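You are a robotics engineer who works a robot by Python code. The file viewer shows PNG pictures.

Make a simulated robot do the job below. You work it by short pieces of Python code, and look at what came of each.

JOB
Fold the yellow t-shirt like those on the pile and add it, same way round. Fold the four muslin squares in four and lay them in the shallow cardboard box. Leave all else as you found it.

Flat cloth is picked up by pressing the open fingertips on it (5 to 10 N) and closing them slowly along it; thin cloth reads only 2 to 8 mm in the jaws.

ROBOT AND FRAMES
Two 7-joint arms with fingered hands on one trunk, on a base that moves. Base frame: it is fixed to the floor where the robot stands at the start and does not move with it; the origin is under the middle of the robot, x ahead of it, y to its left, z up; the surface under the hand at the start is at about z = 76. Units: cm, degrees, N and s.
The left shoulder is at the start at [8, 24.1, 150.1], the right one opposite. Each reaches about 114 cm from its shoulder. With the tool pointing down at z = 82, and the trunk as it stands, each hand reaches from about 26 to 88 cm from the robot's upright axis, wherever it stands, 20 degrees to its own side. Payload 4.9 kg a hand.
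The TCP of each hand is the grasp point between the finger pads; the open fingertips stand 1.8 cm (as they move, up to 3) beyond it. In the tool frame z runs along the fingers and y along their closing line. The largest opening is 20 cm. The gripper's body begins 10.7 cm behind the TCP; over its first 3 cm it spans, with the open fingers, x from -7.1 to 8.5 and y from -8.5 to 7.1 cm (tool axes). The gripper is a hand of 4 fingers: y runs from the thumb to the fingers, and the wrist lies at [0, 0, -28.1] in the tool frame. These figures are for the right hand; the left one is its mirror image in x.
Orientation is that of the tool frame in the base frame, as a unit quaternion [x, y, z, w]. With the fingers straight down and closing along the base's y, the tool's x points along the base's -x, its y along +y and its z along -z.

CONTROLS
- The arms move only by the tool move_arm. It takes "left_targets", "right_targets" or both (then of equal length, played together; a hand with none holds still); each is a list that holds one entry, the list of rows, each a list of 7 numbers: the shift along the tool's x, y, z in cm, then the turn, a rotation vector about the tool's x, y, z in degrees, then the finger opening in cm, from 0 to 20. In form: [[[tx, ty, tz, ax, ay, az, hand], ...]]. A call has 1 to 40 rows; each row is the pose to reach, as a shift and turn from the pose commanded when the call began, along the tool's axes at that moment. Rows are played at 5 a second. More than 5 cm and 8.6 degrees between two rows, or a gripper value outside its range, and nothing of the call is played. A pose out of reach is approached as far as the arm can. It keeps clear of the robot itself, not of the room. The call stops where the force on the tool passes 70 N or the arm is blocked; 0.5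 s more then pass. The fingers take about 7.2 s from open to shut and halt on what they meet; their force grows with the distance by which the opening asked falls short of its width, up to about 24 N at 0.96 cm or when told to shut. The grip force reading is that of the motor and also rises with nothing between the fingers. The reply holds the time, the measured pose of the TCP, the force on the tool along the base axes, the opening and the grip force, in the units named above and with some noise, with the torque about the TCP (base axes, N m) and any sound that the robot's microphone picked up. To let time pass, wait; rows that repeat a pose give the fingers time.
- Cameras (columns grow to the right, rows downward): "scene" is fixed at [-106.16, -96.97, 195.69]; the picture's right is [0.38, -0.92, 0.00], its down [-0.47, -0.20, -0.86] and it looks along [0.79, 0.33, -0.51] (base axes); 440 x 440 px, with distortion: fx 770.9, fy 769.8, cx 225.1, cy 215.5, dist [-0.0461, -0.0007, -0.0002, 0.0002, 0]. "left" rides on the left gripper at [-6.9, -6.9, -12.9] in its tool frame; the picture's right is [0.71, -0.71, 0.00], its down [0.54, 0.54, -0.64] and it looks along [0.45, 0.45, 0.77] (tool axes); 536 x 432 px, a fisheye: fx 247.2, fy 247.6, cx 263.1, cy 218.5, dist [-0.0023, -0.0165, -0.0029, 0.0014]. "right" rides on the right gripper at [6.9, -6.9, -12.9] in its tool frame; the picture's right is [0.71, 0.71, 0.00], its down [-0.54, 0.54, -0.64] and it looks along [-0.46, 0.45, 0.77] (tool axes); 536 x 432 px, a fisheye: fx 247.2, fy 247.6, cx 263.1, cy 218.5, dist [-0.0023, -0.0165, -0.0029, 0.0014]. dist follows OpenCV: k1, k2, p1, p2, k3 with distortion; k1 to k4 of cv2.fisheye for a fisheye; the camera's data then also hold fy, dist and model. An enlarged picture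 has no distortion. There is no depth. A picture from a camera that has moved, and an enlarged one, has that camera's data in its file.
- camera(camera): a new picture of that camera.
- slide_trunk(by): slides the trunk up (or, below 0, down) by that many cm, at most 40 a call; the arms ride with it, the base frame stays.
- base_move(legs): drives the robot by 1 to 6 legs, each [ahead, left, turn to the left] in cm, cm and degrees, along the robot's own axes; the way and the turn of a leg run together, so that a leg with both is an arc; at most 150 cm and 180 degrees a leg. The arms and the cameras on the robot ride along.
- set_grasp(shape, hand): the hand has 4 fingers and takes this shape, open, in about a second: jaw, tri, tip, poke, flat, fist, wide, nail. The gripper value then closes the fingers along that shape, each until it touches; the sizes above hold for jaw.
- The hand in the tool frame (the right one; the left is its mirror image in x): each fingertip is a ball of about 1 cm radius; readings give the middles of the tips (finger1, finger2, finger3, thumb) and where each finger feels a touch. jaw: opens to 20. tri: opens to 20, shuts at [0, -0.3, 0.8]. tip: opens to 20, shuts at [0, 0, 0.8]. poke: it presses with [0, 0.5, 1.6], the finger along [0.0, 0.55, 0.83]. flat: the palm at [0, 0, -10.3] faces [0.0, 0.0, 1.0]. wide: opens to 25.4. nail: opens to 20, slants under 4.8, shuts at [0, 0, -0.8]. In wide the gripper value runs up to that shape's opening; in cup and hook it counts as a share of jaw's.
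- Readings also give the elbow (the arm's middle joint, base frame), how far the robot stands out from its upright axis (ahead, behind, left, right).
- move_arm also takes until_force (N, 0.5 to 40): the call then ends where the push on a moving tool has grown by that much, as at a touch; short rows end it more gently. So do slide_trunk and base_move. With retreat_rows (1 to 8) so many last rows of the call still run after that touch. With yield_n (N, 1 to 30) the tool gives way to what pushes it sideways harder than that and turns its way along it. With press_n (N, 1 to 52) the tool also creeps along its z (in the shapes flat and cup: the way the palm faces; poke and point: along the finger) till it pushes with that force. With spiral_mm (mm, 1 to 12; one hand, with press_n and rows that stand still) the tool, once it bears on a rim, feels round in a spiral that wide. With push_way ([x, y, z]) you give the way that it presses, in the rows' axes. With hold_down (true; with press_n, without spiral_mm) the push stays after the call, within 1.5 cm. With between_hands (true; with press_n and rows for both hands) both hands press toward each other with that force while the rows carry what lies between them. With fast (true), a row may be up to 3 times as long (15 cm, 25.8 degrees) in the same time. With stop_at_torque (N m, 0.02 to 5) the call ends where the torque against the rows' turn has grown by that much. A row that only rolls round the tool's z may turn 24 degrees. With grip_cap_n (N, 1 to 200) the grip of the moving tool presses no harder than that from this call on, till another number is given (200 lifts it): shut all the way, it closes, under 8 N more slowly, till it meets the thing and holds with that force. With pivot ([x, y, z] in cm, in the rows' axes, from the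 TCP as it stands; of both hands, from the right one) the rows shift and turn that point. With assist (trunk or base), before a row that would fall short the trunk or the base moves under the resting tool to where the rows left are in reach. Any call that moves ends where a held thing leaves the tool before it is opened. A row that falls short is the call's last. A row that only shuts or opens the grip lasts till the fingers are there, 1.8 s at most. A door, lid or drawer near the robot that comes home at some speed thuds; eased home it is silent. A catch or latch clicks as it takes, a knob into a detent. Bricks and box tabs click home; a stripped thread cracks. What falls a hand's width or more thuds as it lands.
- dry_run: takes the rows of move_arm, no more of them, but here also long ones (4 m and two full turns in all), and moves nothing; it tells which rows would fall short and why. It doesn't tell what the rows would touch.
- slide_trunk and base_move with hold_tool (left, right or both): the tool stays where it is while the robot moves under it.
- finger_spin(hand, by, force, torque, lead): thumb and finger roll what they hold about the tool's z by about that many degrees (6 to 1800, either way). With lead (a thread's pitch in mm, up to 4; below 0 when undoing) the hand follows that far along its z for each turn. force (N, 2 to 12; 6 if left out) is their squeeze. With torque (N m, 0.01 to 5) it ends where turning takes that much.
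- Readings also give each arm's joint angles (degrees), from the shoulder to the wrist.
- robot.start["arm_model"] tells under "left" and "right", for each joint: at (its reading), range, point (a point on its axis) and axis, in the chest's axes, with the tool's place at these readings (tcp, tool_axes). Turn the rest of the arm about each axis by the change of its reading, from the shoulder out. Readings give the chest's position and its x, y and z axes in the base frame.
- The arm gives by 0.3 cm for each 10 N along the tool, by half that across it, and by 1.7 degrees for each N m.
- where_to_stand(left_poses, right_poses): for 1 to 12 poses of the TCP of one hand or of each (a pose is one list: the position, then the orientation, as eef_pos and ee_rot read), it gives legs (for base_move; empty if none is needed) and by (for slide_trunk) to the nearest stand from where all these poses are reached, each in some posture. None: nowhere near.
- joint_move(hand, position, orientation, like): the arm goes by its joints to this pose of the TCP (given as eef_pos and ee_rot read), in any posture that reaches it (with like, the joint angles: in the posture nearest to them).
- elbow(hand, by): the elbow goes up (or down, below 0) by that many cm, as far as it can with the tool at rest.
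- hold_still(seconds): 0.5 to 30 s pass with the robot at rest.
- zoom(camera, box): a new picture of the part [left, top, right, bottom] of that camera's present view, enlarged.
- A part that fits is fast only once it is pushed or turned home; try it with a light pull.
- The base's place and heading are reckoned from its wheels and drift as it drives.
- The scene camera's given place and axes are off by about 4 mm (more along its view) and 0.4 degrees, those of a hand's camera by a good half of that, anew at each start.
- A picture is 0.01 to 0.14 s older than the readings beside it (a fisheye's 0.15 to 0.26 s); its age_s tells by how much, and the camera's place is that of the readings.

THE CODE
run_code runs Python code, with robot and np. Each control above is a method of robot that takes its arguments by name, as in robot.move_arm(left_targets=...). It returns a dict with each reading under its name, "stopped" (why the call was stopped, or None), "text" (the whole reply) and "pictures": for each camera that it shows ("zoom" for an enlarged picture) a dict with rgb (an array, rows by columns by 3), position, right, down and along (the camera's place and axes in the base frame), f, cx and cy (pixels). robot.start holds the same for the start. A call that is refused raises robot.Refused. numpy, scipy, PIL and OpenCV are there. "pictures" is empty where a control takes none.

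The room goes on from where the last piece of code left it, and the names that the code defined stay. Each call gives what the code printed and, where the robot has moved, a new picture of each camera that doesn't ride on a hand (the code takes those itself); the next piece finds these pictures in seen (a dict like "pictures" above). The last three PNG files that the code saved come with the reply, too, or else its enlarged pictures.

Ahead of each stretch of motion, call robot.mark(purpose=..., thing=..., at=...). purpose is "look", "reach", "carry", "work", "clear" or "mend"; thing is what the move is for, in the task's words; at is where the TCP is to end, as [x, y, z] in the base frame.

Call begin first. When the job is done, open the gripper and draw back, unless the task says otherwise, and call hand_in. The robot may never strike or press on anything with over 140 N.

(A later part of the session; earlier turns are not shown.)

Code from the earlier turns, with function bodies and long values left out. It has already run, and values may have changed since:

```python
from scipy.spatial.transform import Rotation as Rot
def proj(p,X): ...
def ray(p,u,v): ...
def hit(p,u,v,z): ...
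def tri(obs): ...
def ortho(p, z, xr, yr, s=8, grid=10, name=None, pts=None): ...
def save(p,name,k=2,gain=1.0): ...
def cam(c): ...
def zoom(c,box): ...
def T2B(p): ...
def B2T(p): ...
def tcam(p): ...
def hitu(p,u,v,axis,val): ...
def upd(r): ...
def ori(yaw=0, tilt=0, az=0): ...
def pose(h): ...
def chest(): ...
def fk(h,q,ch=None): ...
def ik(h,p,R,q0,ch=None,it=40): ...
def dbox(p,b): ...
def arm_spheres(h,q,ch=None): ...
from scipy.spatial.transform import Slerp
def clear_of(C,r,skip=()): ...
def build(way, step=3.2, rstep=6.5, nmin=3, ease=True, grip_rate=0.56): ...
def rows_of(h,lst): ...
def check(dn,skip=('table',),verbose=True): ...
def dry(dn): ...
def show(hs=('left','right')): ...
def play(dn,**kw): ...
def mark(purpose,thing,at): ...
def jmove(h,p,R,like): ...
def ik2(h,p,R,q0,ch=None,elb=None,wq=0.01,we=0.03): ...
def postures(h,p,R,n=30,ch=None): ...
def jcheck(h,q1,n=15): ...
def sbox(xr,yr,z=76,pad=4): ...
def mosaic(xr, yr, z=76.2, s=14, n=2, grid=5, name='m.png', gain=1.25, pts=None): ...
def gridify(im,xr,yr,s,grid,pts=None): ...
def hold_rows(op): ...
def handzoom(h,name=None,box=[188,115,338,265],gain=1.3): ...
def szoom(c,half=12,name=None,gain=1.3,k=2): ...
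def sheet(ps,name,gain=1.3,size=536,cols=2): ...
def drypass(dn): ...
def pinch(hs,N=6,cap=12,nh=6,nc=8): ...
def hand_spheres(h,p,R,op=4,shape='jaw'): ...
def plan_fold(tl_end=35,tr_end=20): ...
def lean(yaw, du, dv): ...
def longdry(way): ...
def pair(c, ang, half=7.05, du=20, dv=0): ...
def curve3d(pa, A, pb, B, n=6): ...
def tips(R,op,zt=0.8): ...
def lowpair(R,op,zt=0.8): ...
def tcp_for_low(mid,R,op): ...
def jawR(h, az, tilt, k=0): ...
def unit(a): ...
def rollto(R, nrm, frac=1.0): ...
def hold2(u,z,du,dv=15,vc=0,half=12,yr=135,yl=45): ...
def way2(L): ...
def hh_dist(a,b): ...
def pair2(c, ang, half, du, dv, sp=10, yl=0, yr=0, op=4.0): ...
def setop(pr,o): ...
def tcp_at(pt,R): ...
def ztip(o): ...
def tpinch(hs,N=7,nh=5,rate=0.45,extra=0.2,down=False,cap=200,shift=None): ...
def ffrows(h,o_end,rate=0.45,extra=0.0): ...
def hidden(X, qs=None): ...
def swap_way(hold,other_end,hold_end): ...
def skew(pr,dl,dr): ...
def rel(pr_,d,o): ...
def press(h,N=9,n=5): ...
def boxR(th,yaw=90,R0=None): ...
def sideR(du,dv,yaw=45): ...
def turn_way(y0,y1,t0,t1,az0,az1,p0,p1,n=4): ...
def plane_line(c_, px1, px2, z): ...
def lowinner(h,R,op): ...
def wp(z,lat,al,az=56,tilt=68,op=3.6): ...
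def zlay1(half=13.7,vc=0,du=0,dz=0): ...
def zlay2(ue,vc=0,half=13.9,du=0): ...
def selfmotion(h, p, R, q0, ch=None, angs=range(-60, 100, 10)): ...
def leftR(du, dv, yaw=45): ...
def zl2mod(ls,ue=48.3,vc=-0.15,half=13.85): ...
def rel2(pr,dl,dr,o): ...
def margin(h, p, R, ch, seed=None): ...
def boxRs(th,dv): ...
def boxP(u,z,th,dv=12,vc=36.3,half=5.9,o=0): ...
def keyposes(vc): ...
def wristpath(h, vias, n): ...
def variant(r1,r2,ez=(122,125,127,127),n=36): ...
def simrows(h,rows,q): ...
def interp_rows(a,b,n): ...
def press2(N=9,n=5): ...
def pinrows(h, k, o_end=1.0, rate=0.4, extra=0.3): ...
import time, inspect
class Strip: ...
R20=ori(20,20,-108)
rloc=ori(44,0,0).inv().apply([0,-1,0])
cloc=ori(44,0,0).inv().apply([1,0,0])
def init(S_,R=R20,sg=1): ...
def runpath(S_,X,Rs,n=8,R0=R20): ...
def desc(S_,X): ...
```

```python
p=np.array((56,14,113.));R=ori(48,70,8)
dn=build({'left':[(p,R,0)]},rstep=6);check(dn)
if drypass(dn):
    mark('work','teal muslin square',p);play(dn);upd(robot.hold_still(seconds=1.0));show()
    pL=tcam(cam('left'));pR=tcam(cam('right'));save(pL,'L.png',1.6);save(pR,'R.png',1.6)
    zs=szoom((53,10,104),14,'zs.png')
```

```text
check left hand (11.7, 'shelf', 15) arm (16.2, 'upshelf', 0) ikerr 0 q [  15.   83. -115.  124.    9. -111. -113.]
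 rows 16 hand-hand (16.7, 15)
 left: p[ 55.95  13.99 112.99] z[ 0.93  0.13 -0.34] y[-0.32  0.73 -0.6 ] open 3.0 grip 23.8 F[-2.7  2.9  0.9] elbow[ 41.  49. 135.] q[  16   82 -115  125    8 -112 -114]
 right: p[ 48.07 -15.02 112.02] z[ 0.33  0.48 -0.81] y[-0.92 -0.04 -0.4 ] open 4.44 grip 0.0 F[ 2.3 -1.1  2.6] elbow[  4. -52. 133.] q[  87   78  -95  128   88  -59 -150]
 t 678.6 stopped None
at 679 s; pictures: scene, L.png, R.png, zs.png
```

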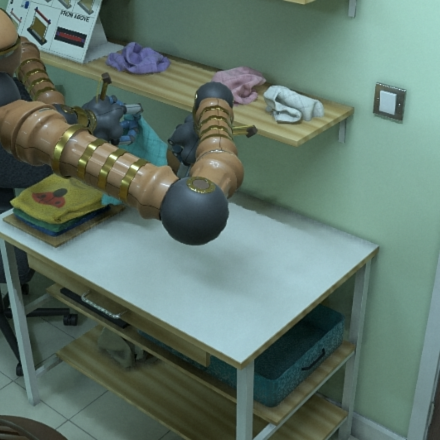

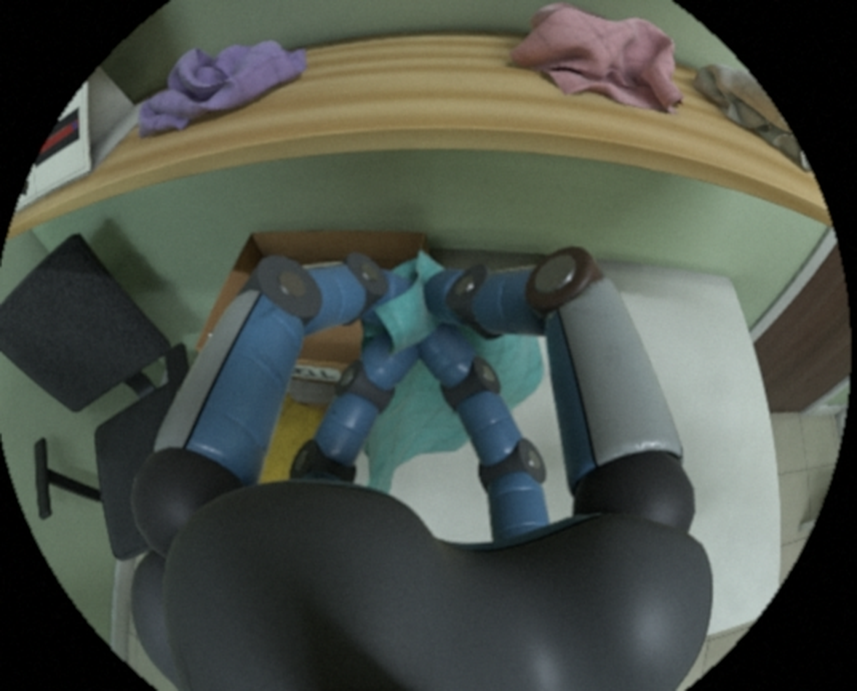

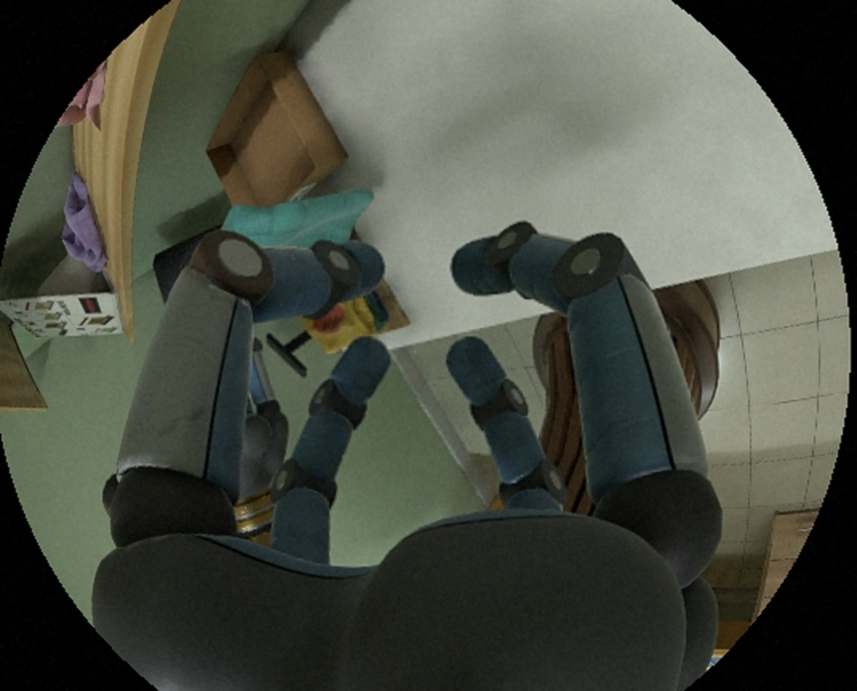

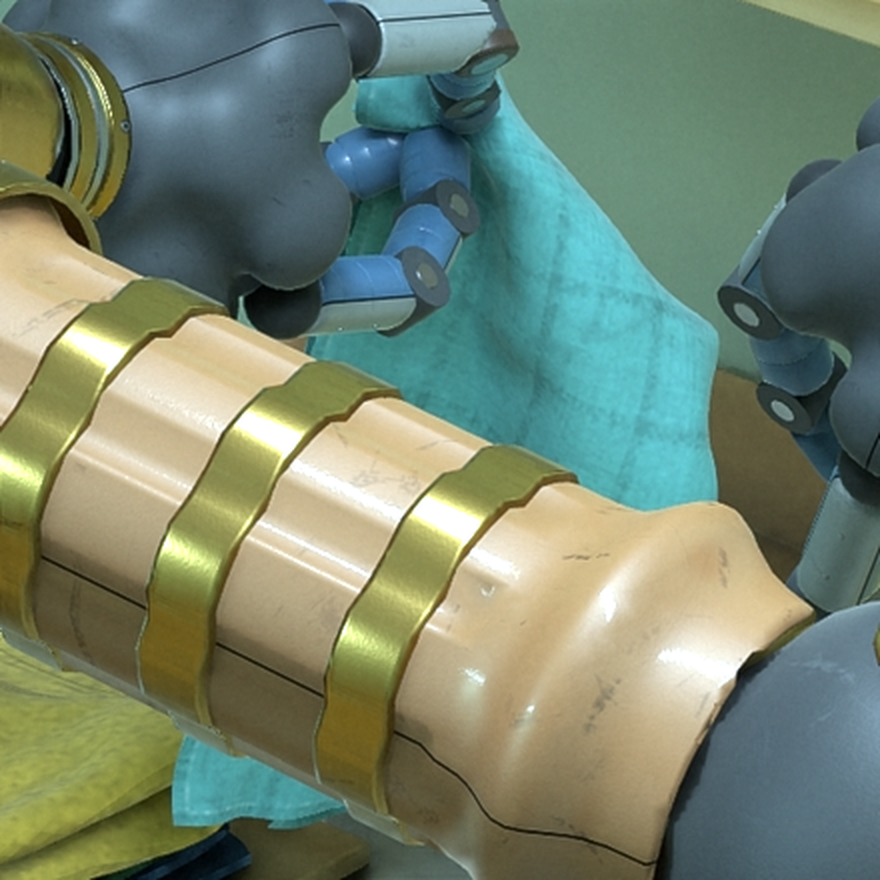

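```python
zl=handzoom('left','zl.png',box=[220,150,380,310],gain=1.4)
zr=handzoom('right','zr.png',box=[120,85,250,215],gain=1.3)
```

```text
at 679 s; pictures: zl.png, zr.png
```

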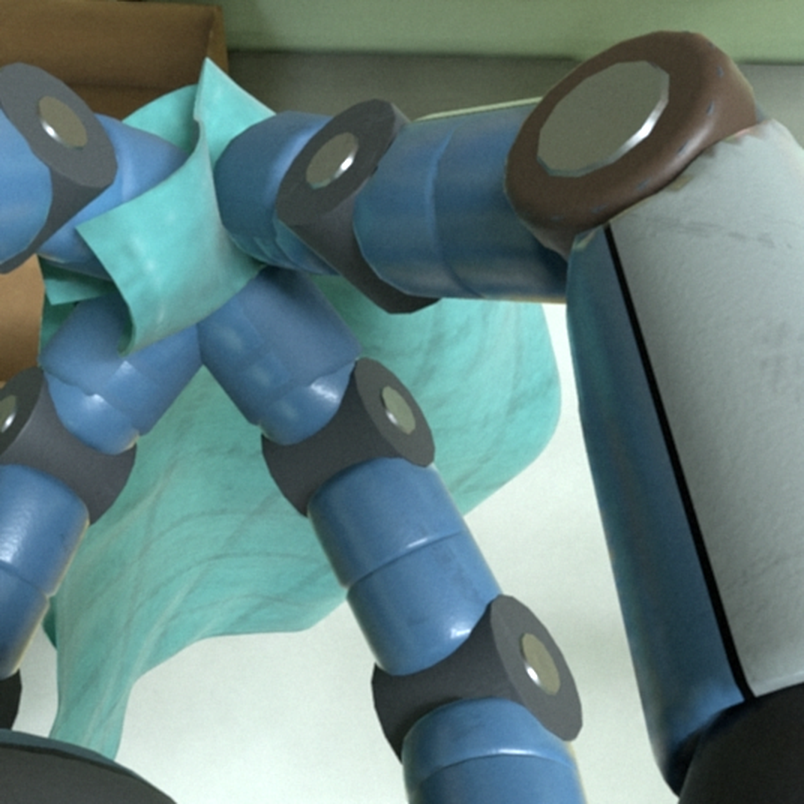

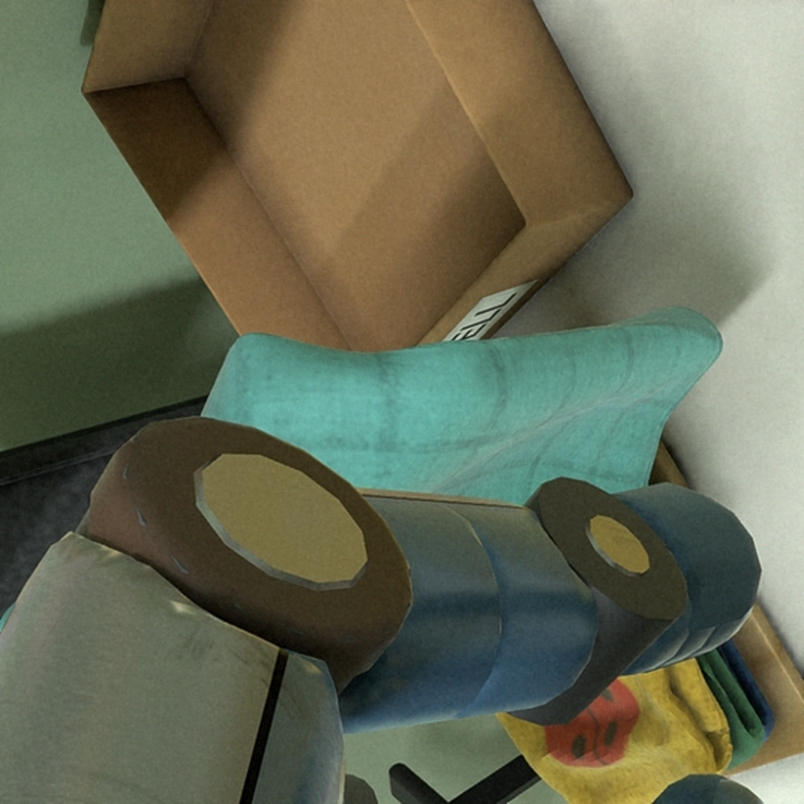

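```python
X,e=tri([(zs,718/2,335/2),(zr,243/1.5,337/1.5)]);print(X,e,'dist',np.linalg.norm(X-pose('left')[0]))
print('in zl',proj(zl,[X])*1.5)
A=np.array([(243,337),(300,338),(360,352),(480,340),(600,325),(680,308),(720,345)])/1.5
B=np.array([(520,230),(545,300),(560,400),(545,445),(465,515),(345,590),(300,630),(200,638),(130,680),(112,760)])/1.5
curve3d(zr,A,zl,B,8)
B=np.array([(700,315),(718,335),(710,400),(712,460),(720,500)])/2
curve3d(zr,A[:4],zs,B,5)
```

```text
[ 63.19   7.6  104.96] [0.14, 0.14] dist 12.555269744448301
in zl [[532.93512432 221.74037691]]
[162. 225.] 0 (array([ 63.17,   7.88, 104.89]), [0.14, 0.14])
[209. 227.] 11 (array([ 62.38,   7.23, 103.47]), [0.01, 0.01])
[255. 233.] 24 (array([ 61.36,   6.69, 101.94]), [0.01, 0.01])
[302. 228.] 35 (array([60.77,  6.26, 99.91]), [0.02, 0.02])
[349. 223.] 48 (array([60.39,  6.75, 97.02]), [0.01, 0.01])
[396. 217.] 64 (array([60.17,  8.15, 93.04]), [0.02, 0.02])
[443. 208.] 80 (array([60.22, 10.14, 87.88]), [0.01, 0.01])
[480. 230.] 112 (array([59.24, 15.9 , 80.47]), [0.0, 0.0])
[162. 225.] 13 (array([ 63.35,   8.02, 104.89]), [0.02, 0.02])
[202. 226.] 52 (array([ 62.57,   7.3 , 103.68]), [0.02, 0.02])
[241. 235.] 86 (array([ 61.44,   6.42, 102.78]), [0.02, 0.02])
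[280. 231.] 127 (array([ 60.87,   5.81, 101.27]), [0.02, 0.02])
[320. 227.] 149 (array([ 60.11,   4.7 , 100.52]), [0.37, 0.37])
at 679 s; pictures: none, as the robot has not moved
```

```python
zs2=szoom((61,10,108),6,'zs.png')
zr2=handzoom('right','zr.png',box=[125,115,185,175],gain=1.3)
zl2=handzoom('left','zl.png',box=[225,140,305,220],gain=1.4)
```

```text
at 679 s; pictures: zs.png, zr.png, zl.png
```

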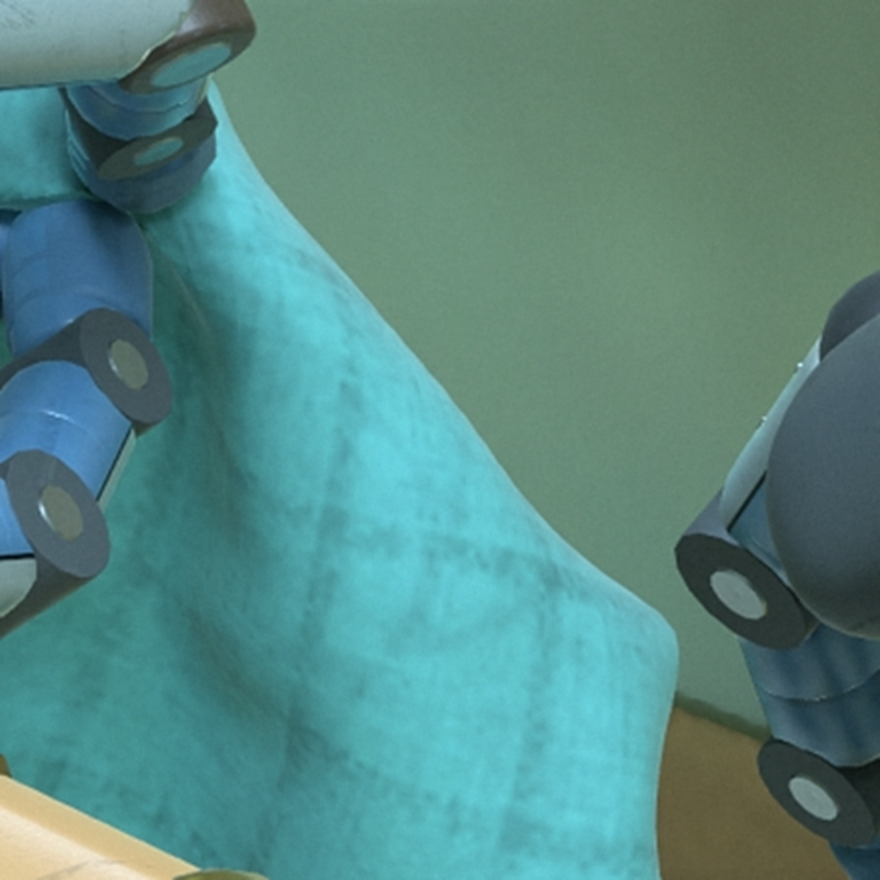

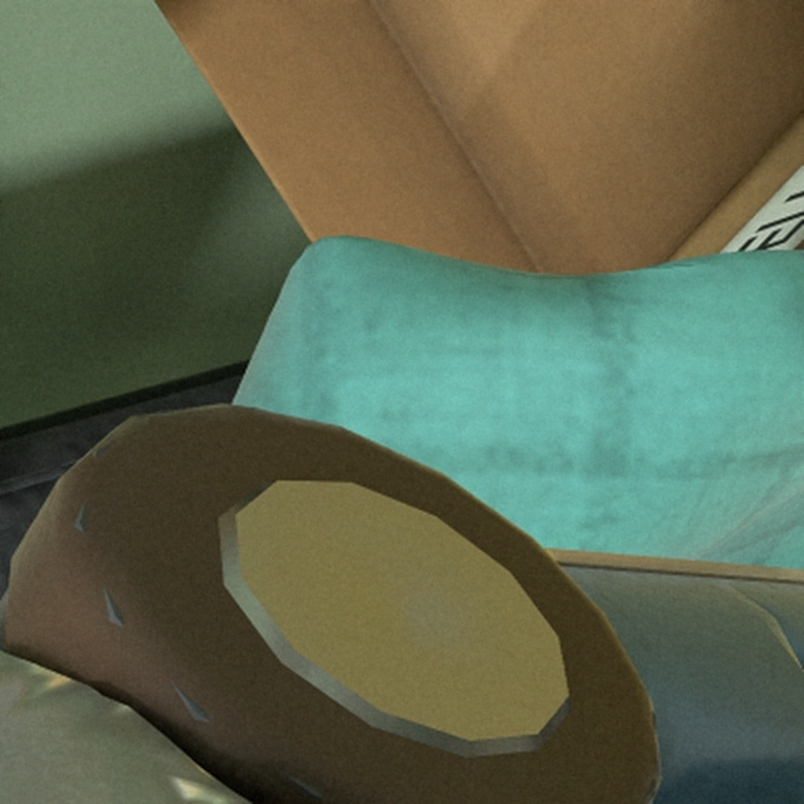

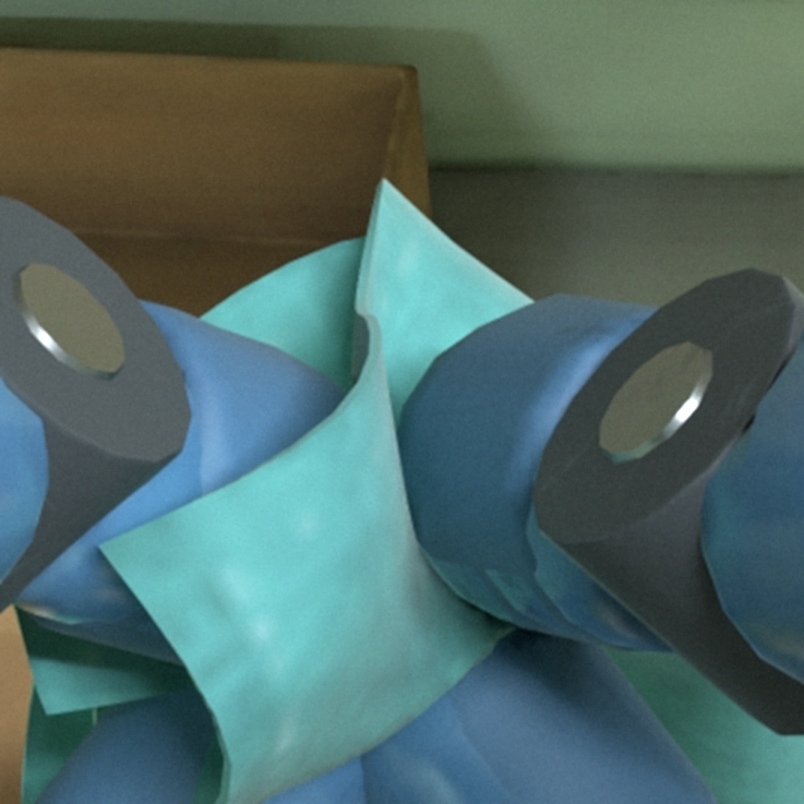

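```python
pl=np.array((53,13,113.));Rl=ori(-2,70,-42)
pr=np.array((53,-6,112.));Rr=jawR('right',90,50)
dn=build({'left':[(pl,Rl,0)],'right':[(pr,Rr,5.0)]},rstep=5.5);check(dn)
print(drypass(dn))
```

```text
check left hand (11.9, 'shelf', 0) arm (24.2, 'upshelf', 1) ikerr 0 q [  37.   99. -129.  133.  -22.  -52. -112.]
 check right hand (6.7, 'shelf', 11) arm (18.2, 'shelf', 11) ikerr 11.0 q [  60.   42.  -58.  104.   90. -100. -171.]
 rows 12 hand-hand (13.7, 11)
DRY: right hand would fall short: row 6, 7, 8, 9, 10, 11, 12 (row 6: joint 7 at its end (1 is at the shoulder); short by 0.5 cm and 2.0 degrees; another posture of the arm reaches the last pose; with assist the robot looks for a place from which the rows are in reach)
left fingertips at the last pose, as now bent (base frame): [[55.4, -2.6, 113.9], [55.1, -1.9, 112.1], [53.9, -2.7, 112.3], [53.8, -3.8, 113.9]]
right fingertips at the last pose, as now bent (base frame): [[51.1, -22.0, 109.8], [46.8, -20.8, 109.8], [47.6, -18.0, 113.3], [51.9, -19.2, 113.3]]
False
at 679 s; pictures: scene
```

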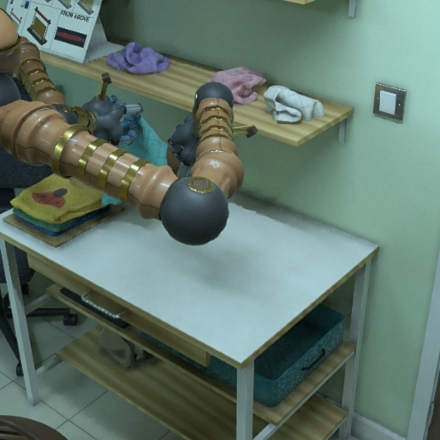

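```python
pl=np.array((53,13,113.));Rl=ori(-2,70,-42)
pr=np.array((53,-5.5,111.5));Rr=jawR('right',90,50,1)
dn=build({'left':[(pl,Rl,0)],'right':[(pr,Rr,5.0)]},rstep=5.5);check(dn)
ok=drypass(dn)
if ok:
    mark('reach','teal muslin square',pr);play(dn);upd(robot.hold_still(seconds=1.0));show()
    pL=tcam(cam('left'));pR=tcam(cam('right'));save(pL,'L.png',1.6);save(pR,'R.png',1.6)
    zs=szoom((53,6,106),12,'zs.png')
```

```text
check left hand (11.9, 'shelf', 0) arm (24.2, 'upshelf', 2) ikerr 0 q [  37.   99. -129.  133.  -22.  -52. -112.]
 check right hand (10.7, 'shelf', 11) arm (17.9, 'shelf', 14) ikerr 0 q [  70.   74.  -93.  104.  117.  -65. -110.]
 rows 15 hand-hand (13.3, 14)
 left: p[ 53.01  13.   112.97] z[ 0.7  -0.63 -0.34] y[ 0.35  0.72 -0.6 ] open 3.0 grip 24.4 F[-0.8  3.9  0.8] elbow[ 35.  64. 147.] q[  37   99 -130  134  -23  -54 -112]
 right: p[ 52.99  -5.45 111.56] z[-0.    0.77 -0.64] y[-0.71  0.45  0.54] open 4.8 grip 0.1 F[ 1.5 -0.2  2. ] elbow[ 16. -47. 130.] q[  70   74  -93  105  117  -65 -110]
 t 683.9 stopped None
at 684 s; pictures: scene, L.png, R.png, zs.png
```

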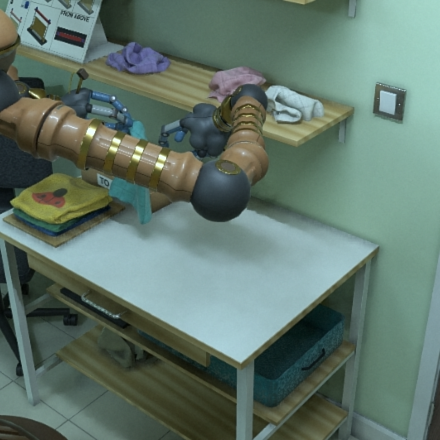

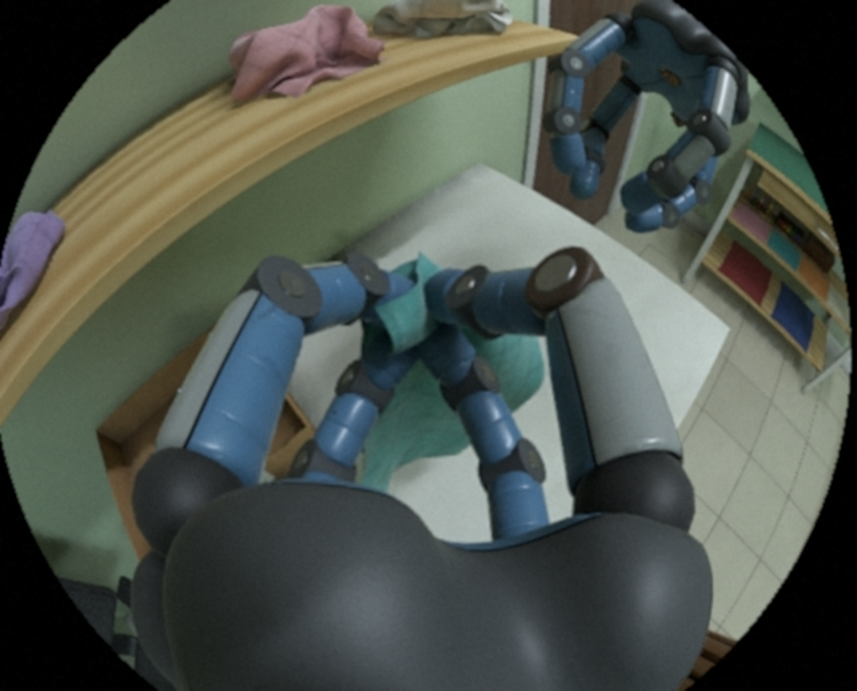

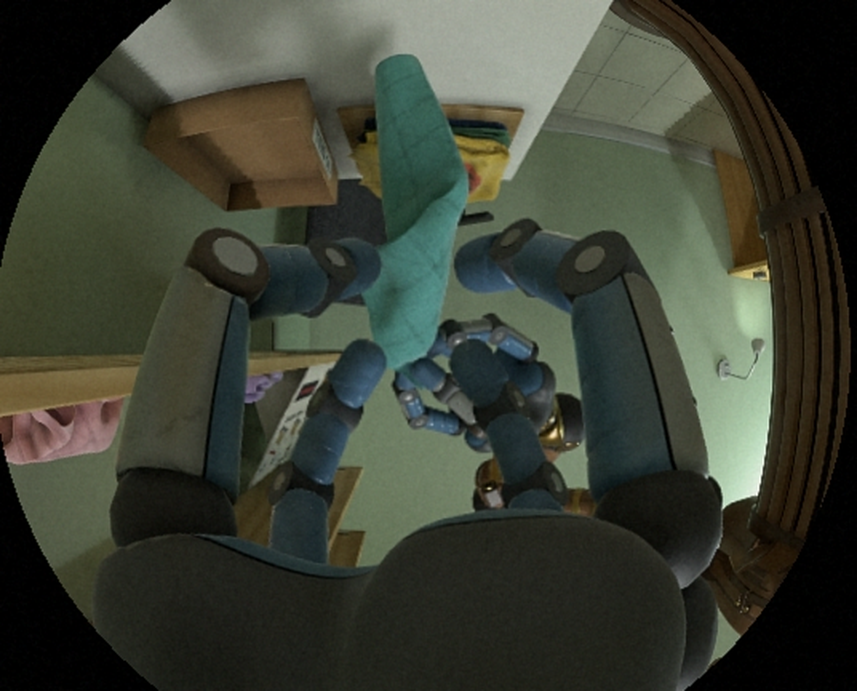

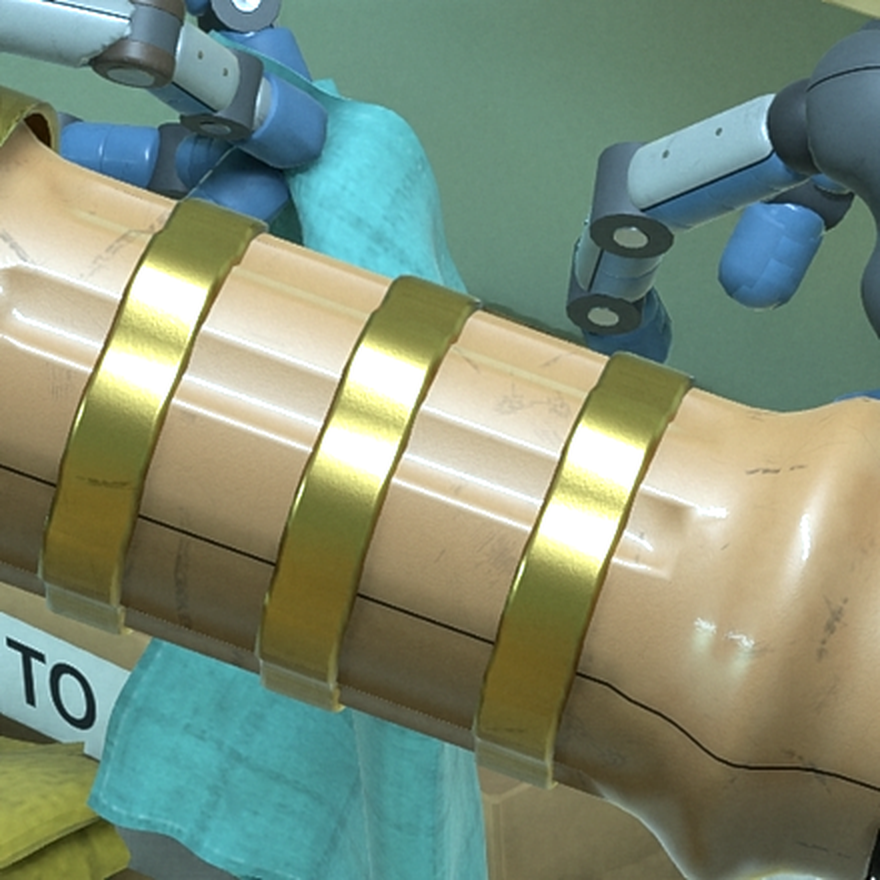

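```python
zr_old,zl_old,zs_old=zr,zl,zs2
zr=handzoom('right','zr.png',box=[190,90,330,230],gain=1.5)
Rz=Rot.from_euler('z',-50,degrees=True);p0=np.array([55.95,13.99,112.99]);p1=pose('left')[0]
for X in [(63.19,7.6,104.96),(61.36,6.69,101.94),(60.39,6.75,97.02),(60.2,10.1,87.9)]:
    Y=p1+Rz.apply(np.array(X)-p0);print(Y.round(1),(proj(zr,[Y])*1.5).round(0))
```

```text
[ 52.8   3.3 104.9] [[429. 375.]]
[ 50.9   4.2 101.9] [[519. 241.]]
[50.3  4.9 97. ] [[543.  25.]]
[52.8  7.2 87.9] [[ 429. -311.]]
at 684 s; pictures: zr.png
```

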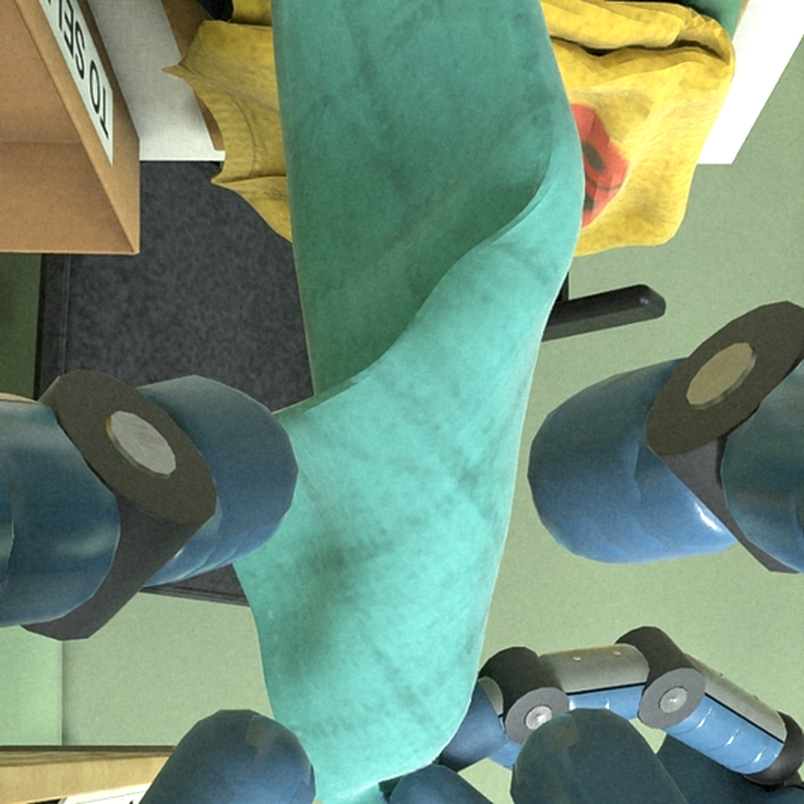

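```python
rl0,cl0=rloc.copy(),cloc.copy()
def solve2(S_,X,R,Q):
    RQ=R*Q;return S_.solve(X,RQ.apply([0,0,1]),RQ.apply(rl0))
def run2(S_,X,R0,Rs,Q,n=6):
    for R1 in Rs:
        sl=Slerp([0,1],Rot.concatenate([R0,R1]));Rp=R0
        for f in np.linspace(0,1,n+1)[1:]:
            R=sl(f);yaw=(R*Rp.inv()).as_rotvec()[2];X=Rot.from_rotvec([0,0,yaw]).apply(X);Rp=R;X=solve2(S_,X,R,Q)
        R0=R1
    return X
def dcurve(C,pts):
    s=np.linspace(0,len(C)-1,200);Cc=np.stack([np.interp(s,np.arange(len(C)),C[:,k]) for k in range(3)],1)
    return np.array([np.linalg.norm(Cc-p,axis=1).min() for p in pts])
obs1=np.array([(46.8,1.4,103.1),(49.1,2.9,103.1),(51.1,4.9,102.4)])-[49.8,9.9,112.04]-0.8*R20.apply([0,0,1])
Rnow=ori(48,70,8);obs2=np.array([(63.19,7.6,104.96),(61.36,6.69,101.94),(60.39,6.75,97.02),(60.2,10.1,87.9)])-p0-0.8*Rnow.apply([0,0,1])
t0=time.time();res=[]
for Lb in (2.2,2.8):
  S_=Strip(Lb=Lb,rc=1.9,a0=-3.6,a1=27.4,b0=-2.2,b1=13.3)
  for ph in (0,-30,-60,-90):
    for bend in (0,30):
        Q=Rot.from_rotvec(np.radians(ph)*np.array([0,0,1.]))*Rot.from_rotvec(np.radians(bend)*rl0*np.sign(np.dot(np.cross(rl0,[0,0,1]),-cl0)))
        RQ=R20*Q;zt=RQ.apply([0,0,1]);r=RQ.apply(rl0);c=RQ.apply(cl0)
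        X=S_.P[:,:1]*zt+S_.P[:,1:]*r+c*(0.15*np.maximum(0,-S_.P[:,:1]+3)*np.maximum(0,S_.P[:,1:])/3);X1=solve2(S_,X,R20,Q)
        X2=run2(S_,X1,R20,[Rnow],Q)
        e1=dcurve(X1[S_.I[:,-1]],obs1).mean();e2=dcurve(X2[S_.I[:,-1]],obs2).mean();res.append((e1+e2,Lb,ph,bend,S_,Q,X2))
        print(Lb,ph,bend,'r',r.round(1),round(e1,1),round(e2,1),desc(S_,X1)[:40],'|',desc(S_,X2)[:40])
print(time.time()-t0)
```

```text
2.2 0 0 r [-0.4 -0.9  0.3] 9.5 6.1 M[ 3.9  6.8 -8.1] enter az -80 el -31 ed | M[ -1.9  -7.9 -10.7] enter az 151 el 7 e
2.2 0 30 r [-0.4 -0.9  0.3] 7.4 5.8 M[ 6.   4.3 -8.9] enter az -103 el -27 e | M[ -0.3  -8.2 -10.6] enter az 168 el 6 e
2.2 -30 0 r [ 0.1 -0.9  0.3] 10.9 9.2 M[ 1.4  7.4 -8.5] enter az -58 el -29 ed | M[ -4.   -3.9 -11.5] enter az 83 el -4 e
2.2 -30 30 r [ 0.1 -0.9  0.3] 9.0 10.0 M[ 3.7  6.2 -9.3] enter az -80 el -24 ed | M[ -5.1  -4.1 -10.8] enter az 79 el -10 
2.2 -60 0 r [ 0.6 -0.8  0.2] 11.8 9.0 M[-0.2  7.1 -9.1] enter az -40 el -24 ed | M[ -3.4  -4.8 -10.9] enter az 93 el -6 e
2.2 -60 30 r [ 0.6 -0.8  0.2] 10.5 10.2 M[ 1.4  6.7 -9.9] enter az -57 el -20 ed | M[ -5.1  -4.  -10.3] enter az 76 el -11 
2.2 -90 0 r [ 0.9 -0.4  0. ] 12.5 8.6 M[-1.5  6.8 -9.6] enter az -23 el -20 ed | M[ -2.4  -6.  -10.2] enter az 104 el -12
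2.2 -90 30 r [ 0.9 -0.4  0. ] 11.8 10.2 M[ -0.8   6.6 -10.3] enter az -35 el -17 | M[-4.9 -4.6 -9.9] enter az 76 el -15 edg
2.8 0 0 r [-0.4 -0.9  0.3] 8.3 3.9 M[ 8.4  3.4 -7.2] enter az -104 el -31 e | M[ -7.4  -2.3 -10.4] enter az -46 el -10
2.8 0 30 r [-0.4 -0.9  0.3] 6.7 4.2 M[ 8.9  0.9 -7.8] enter az -121 el -28 e | M[ 7.5 -8.3 -6.5] enter az -165 el -28 e
2.8 -30 0 r [ 0.1 -0.9  0.3] 10.4 4.9 M[ 6.5  6.4 -7.4] enter az -81 el -30 ed | M[ 5.6 -8.9 -7.7] enter az -172 el -13 e
2.8 -30 30 r [ 0.1 -0.9  0.3] 8.6 11.9 M[ 7.6  4.4 -8.3] enter az -96 el -25 ed | M[ -7.1  -2.1 -10.2] enter az 60 el -12 
2.8 -60 0 r [ 0.6 -0.8  0.2] 11.8 10.8 M[ 4.8  7.8 -7.8] enter az -64 el -27 ed | M[ -5.5  -3.8 -10.4] enter az 78 el -7 e
2.8 -60 30 r [ 0.6 -0.8  0.2] 10.3 12.0 M[ 5.6  6.5 -8.9] enter az -75 el -21 ed | M[-7.1 -2.2 -9.7] enter az 60 el -13 edg
2.8 -90 0 r [ 0.9 -0.4  0. ] 13.0 10.2 M[ 3.1  8.8 -8.1] enter az -50 el -24 ed | M[-4.4 -6.  -9.6] enter az 94 el -14 edg
2.8 -90 30 r [ 0.9 -0.4  0. ] 12.0 11.8 M[ 3.2  7.9 -9.3] enter az -54 el -18 ed | M[-6.8 -3.7 -9.2] enter az 67 el -17 edg
4.403505563735962
at 684 s; pictures: none, as the robot has not moved
```

```python
pl=np.array((47,11,113.));Rl=ori(-82,70,-122)
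pr=np.array((47.5,-3.5,109.5));Rr=jawR('right',128,60,1)
dn=build({'left':[((50.5,12.5,113),ori(-42,70,-82),0),(pl,Rl,0)],'right':[((51,-5.5,110.5),jawR('right',109,55,1),5.0),(pr,Rr,5.0)]},rstep=5.5);check(dn)
ok=drypass(dn);print(ok)
```

```text
check left hand (7.1, 'shelf', 16) arm (7.3, 'shelf', 16) ikerr 0 q [  40.   68.  -93.   90.  -42.   71. -136.]
 check right hand (6.7, 'shelf', 16) arm (6.9, 'shelf', 16) ikerr 0 q [  55.   69.  -91.   85.  129.  -95. -141.]
 rows 17 hand-hand (9.0, 16)
True
at 684 s; pictures: scene
```

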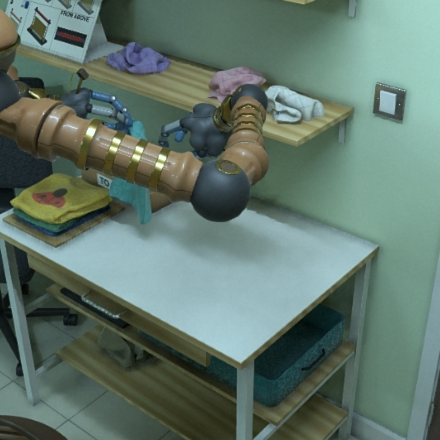

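```python
mark('reach','teal muslin square',pr);play(dn);upd(robot.hold_still(seconds=1.2));show()
pL=tcam(cam('left'));pR=tcam(cam('right'));save(pR,'R.png',1.6)
zs=szoom((43,5,106),12,'zs.png');zr=handzoom('right','zr.png',box=[190,110,330,250],gain=1.5)
```

```text
left: p[ 47.04  11.05 113.07] z[-0.5  -0.8  -0.34] y[ 0.76 -0.22 -0.61] open 2.94 grip 24.0 F[-1.2  0.6  0.2] elbow[ 32.  63. 126.] q[  40   69  -94   91  -41   70 -136]
 right: p[ 47.53  -3.45 109.53] z[-0.53  0.69 -0.5 ] y[-0.77 -0.15  0.61] open 4.8 grip 0.1 F[ 0.8  0.7 -0.3] elbow[ 25. -41. 127.] q[  56   70  -92   87  129  -94 -140]
 t 689.3 stopped None
at 689 s; pictures: scene, R.png, zs.png, zr.png
```

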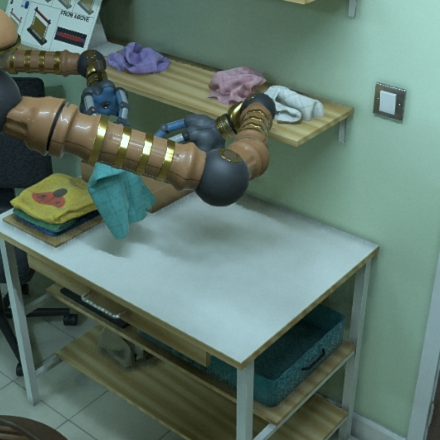

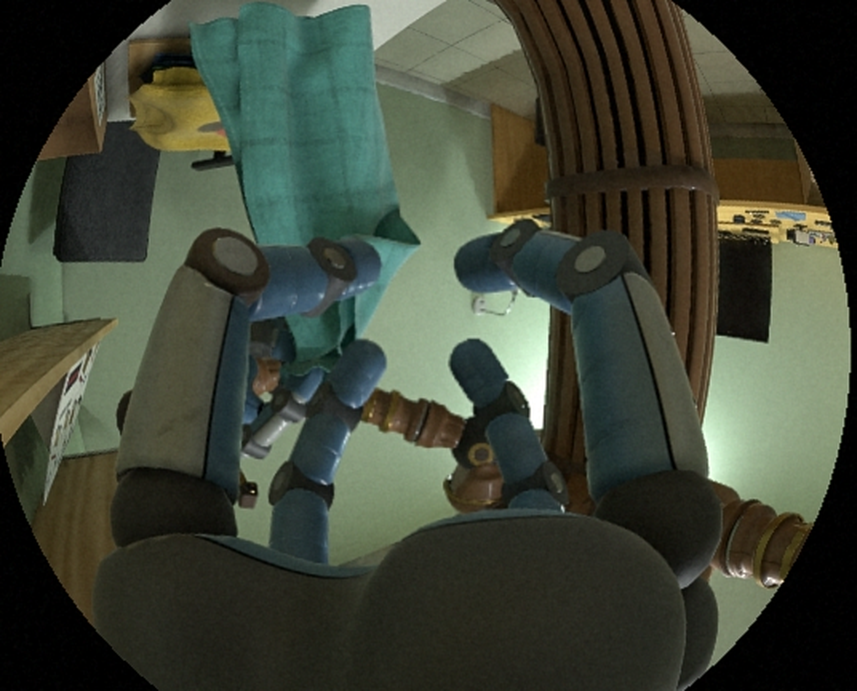

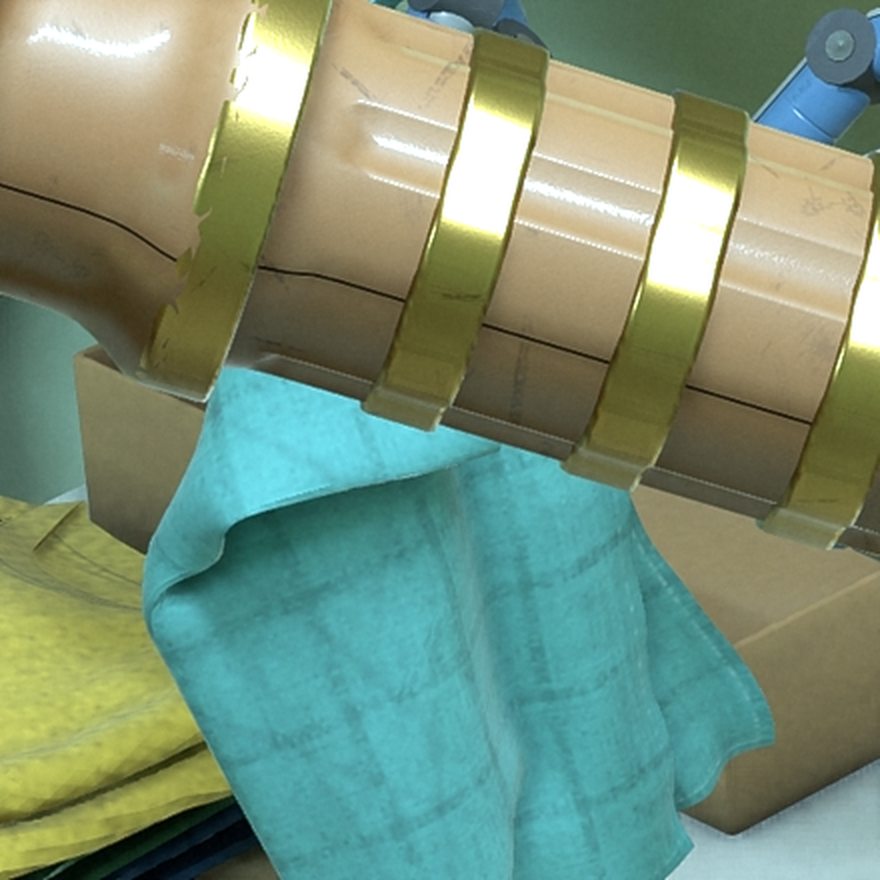

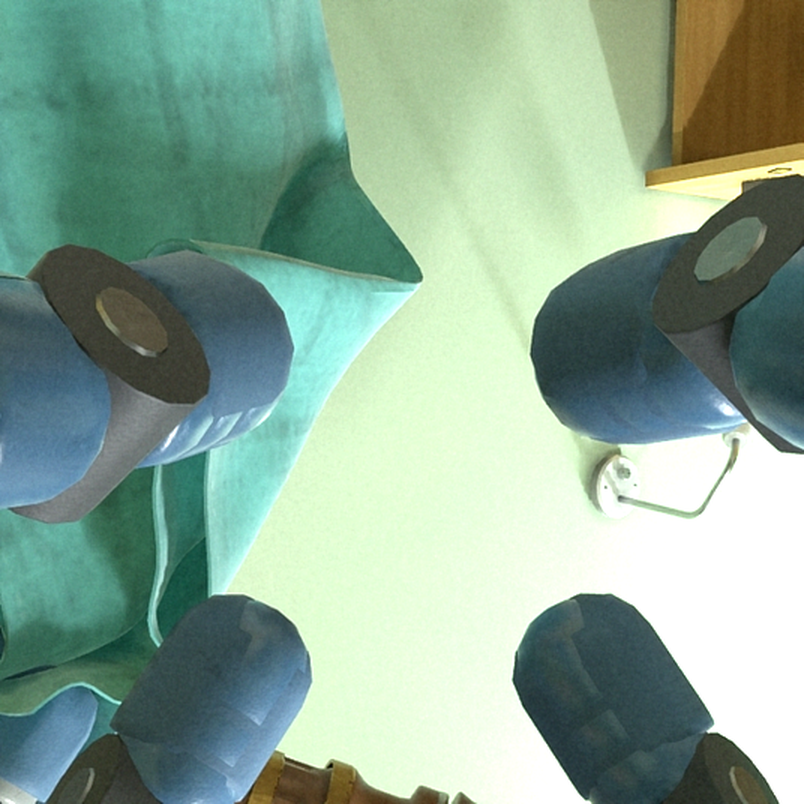

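```python
print(tri([(zs,227/2,528/2),(zr,420/1.5,283/1.5)]))
A=np.array([(230,523),(320,497),(400,478),(500,448),(560,430)])/2
B=np.array([(420,283),(360,275),(290,257),(230,246),(190,240),(150,250)])/1.5
curve3d(zs,A,zr,B,8)
for uv in [(190,240),(152,250),(160,480),(208,480),(155,620),(210,580)]:
    o,d=ray(zr,uv[0]/1.5,uv[1]/1.5);print(uv,[(o+d*t).round(1) for t in (20,22,24)])
```

```text
(array([ 38.03,   8.64, 104.53]), [0.2, 0.2])
[115. 262.] 0 (array([ 38.1 ,   8.59, 104.59]), [0.13, 0.13])
[139. 255.] 1 (array([ 38.98,   7.62, 104.82]), [0.01, 0.01])
[162. 248.] 22 (array([ 40.36,   7.2 , 104.81]), [0.01, 0.01])
[186. 242.] 43 (array([ 41.69,   6.71, 104.77]), [0.01, 0.01])
[210. 236.] 75 (array([ 43.24,   6.46, 104.6 ]), [0.01, 0.01])
[233. 229.] 108 (array([ 44.76,   6.16, 104.52]), [0.01, 0.01])
[257. 222.] 134 (array([ 46.04,   5.6 , 104.62]), [0.01, 0.01])
[280. 215.] 149 (array([ 47.03,   4.72, 104.91]), [0.03, 0.03])
(190, 240) [array([ 48. ,   1.3, 105.1]), array([ 47.1,   3.1, 104.9]), array([ 46.2,   4.9, 104.6])]
(152, 250) [array([ 48.5,   1.6, 105.3]), array([ 47.6,   3.4, 105. ]), array([ 46.7,   5.2, 104.8])]
(160, 480) [array([ 48.5,   1.7, 108.6]), array([ 47.6,   3.5, 108.7]), array([ 46.7,   5.3, 108.9])]
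(208, 480) [array([ 47.8,   1.4, 108.6]), array([ 46.9,   3.1, 108.7]), array([ 45.9,   4.9, 108.9])]
(155, 620) [array([ 48.7,   1.5, 110.7]), array([ 47.9,   3.3, 111.1]), array([ 47. ,   5.1, 111.4])]
(210, 580) [array([ 47.9,   1.2, 110.1]), array([ 47. ,   3. , 110.4]), array([ 46. ,   4.7, 110.7])]
at 689 s; pictures: none, as the robot has not moved
```

```python
Rr=jawR('right',135,58,1);ax=Rr.apply([0,0,1])
M=np.array([46.5,5.3,104.7]);dcr=unit(np.array([-0.94,0.33,0]))
P=M+2.7*dcr+[0,0.2,1.9];Ppre=M-2.0*dcr+[0,0.1,2.2]
dn=build({'right':[(Ppre-0.8*ax-np.array([0.0,2.5,-0.8]),Rr,4.8),(Ppre-0.8*ax+0.5*dcr,Rr,4.8),(P-0.8*ax,Rr,4.8)]},step=1.6);check(dn)
print([r[0].round(1).tolist() for r in dn['right']])
if drypass(dn):
    mark('reach','teal muslin square',P-0.8*ax);play(dn);upd(robot.hold_still(seconds=0.6));show()
    zr=handzoom('right','zr.png',box=[188,115,338,265],gain=1.5);zs=szoom((43,5,106),9,'zs.png');pL=tcam(cam('left'));save(pL,'L.png',1.6)
```

```text
check right hand (4.1, 'shelf', 5) arm (4.3, 'shelf', 5) ikerr 0 q [  48.   68.  -93.   90.  126.  -90. -139.]
 rows 10 hand-hand (0.1, 9)
[[47.9, -2.8, 109.4], [48.4, -1.4, 109.0], [48.7, -0.0, 108.6], [48.9, 1.4, 108.2], [48.8, 2.8, 107.8], [48.5, 4.2, 107.4], [47.8, 5.0, 107.2], [46.5, 5.6, 107.1], [45.1, 5.9, 107.0], [44.4, 5.9, 107.0]]
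 left: p[ 46.99  11.24 113.19] z[-0.5  -0.8  -0.34] y[ 0.76 -0.22 -0.61] open 2.85 grip 23.8 F[-3.4  5.3  2.8] elbow[ 32.  63. 126.] q[  40   69  -94   91  -41   71 -136]
 right: p[ 44.46   5.83 106.92] z[-0.6   0.6  -0.53] y[-0.76 -0.23  0.6 ] open 4.83 grip 0.1 F[ 3.9 -3.  -3.2] elbow[ 28. -37. 126.] q[  48   68  -94   91  126  -89 -138]
 t 692.7 stopped None
at 693 s; pictures: scene, zr.png, zs.png, L.png
```

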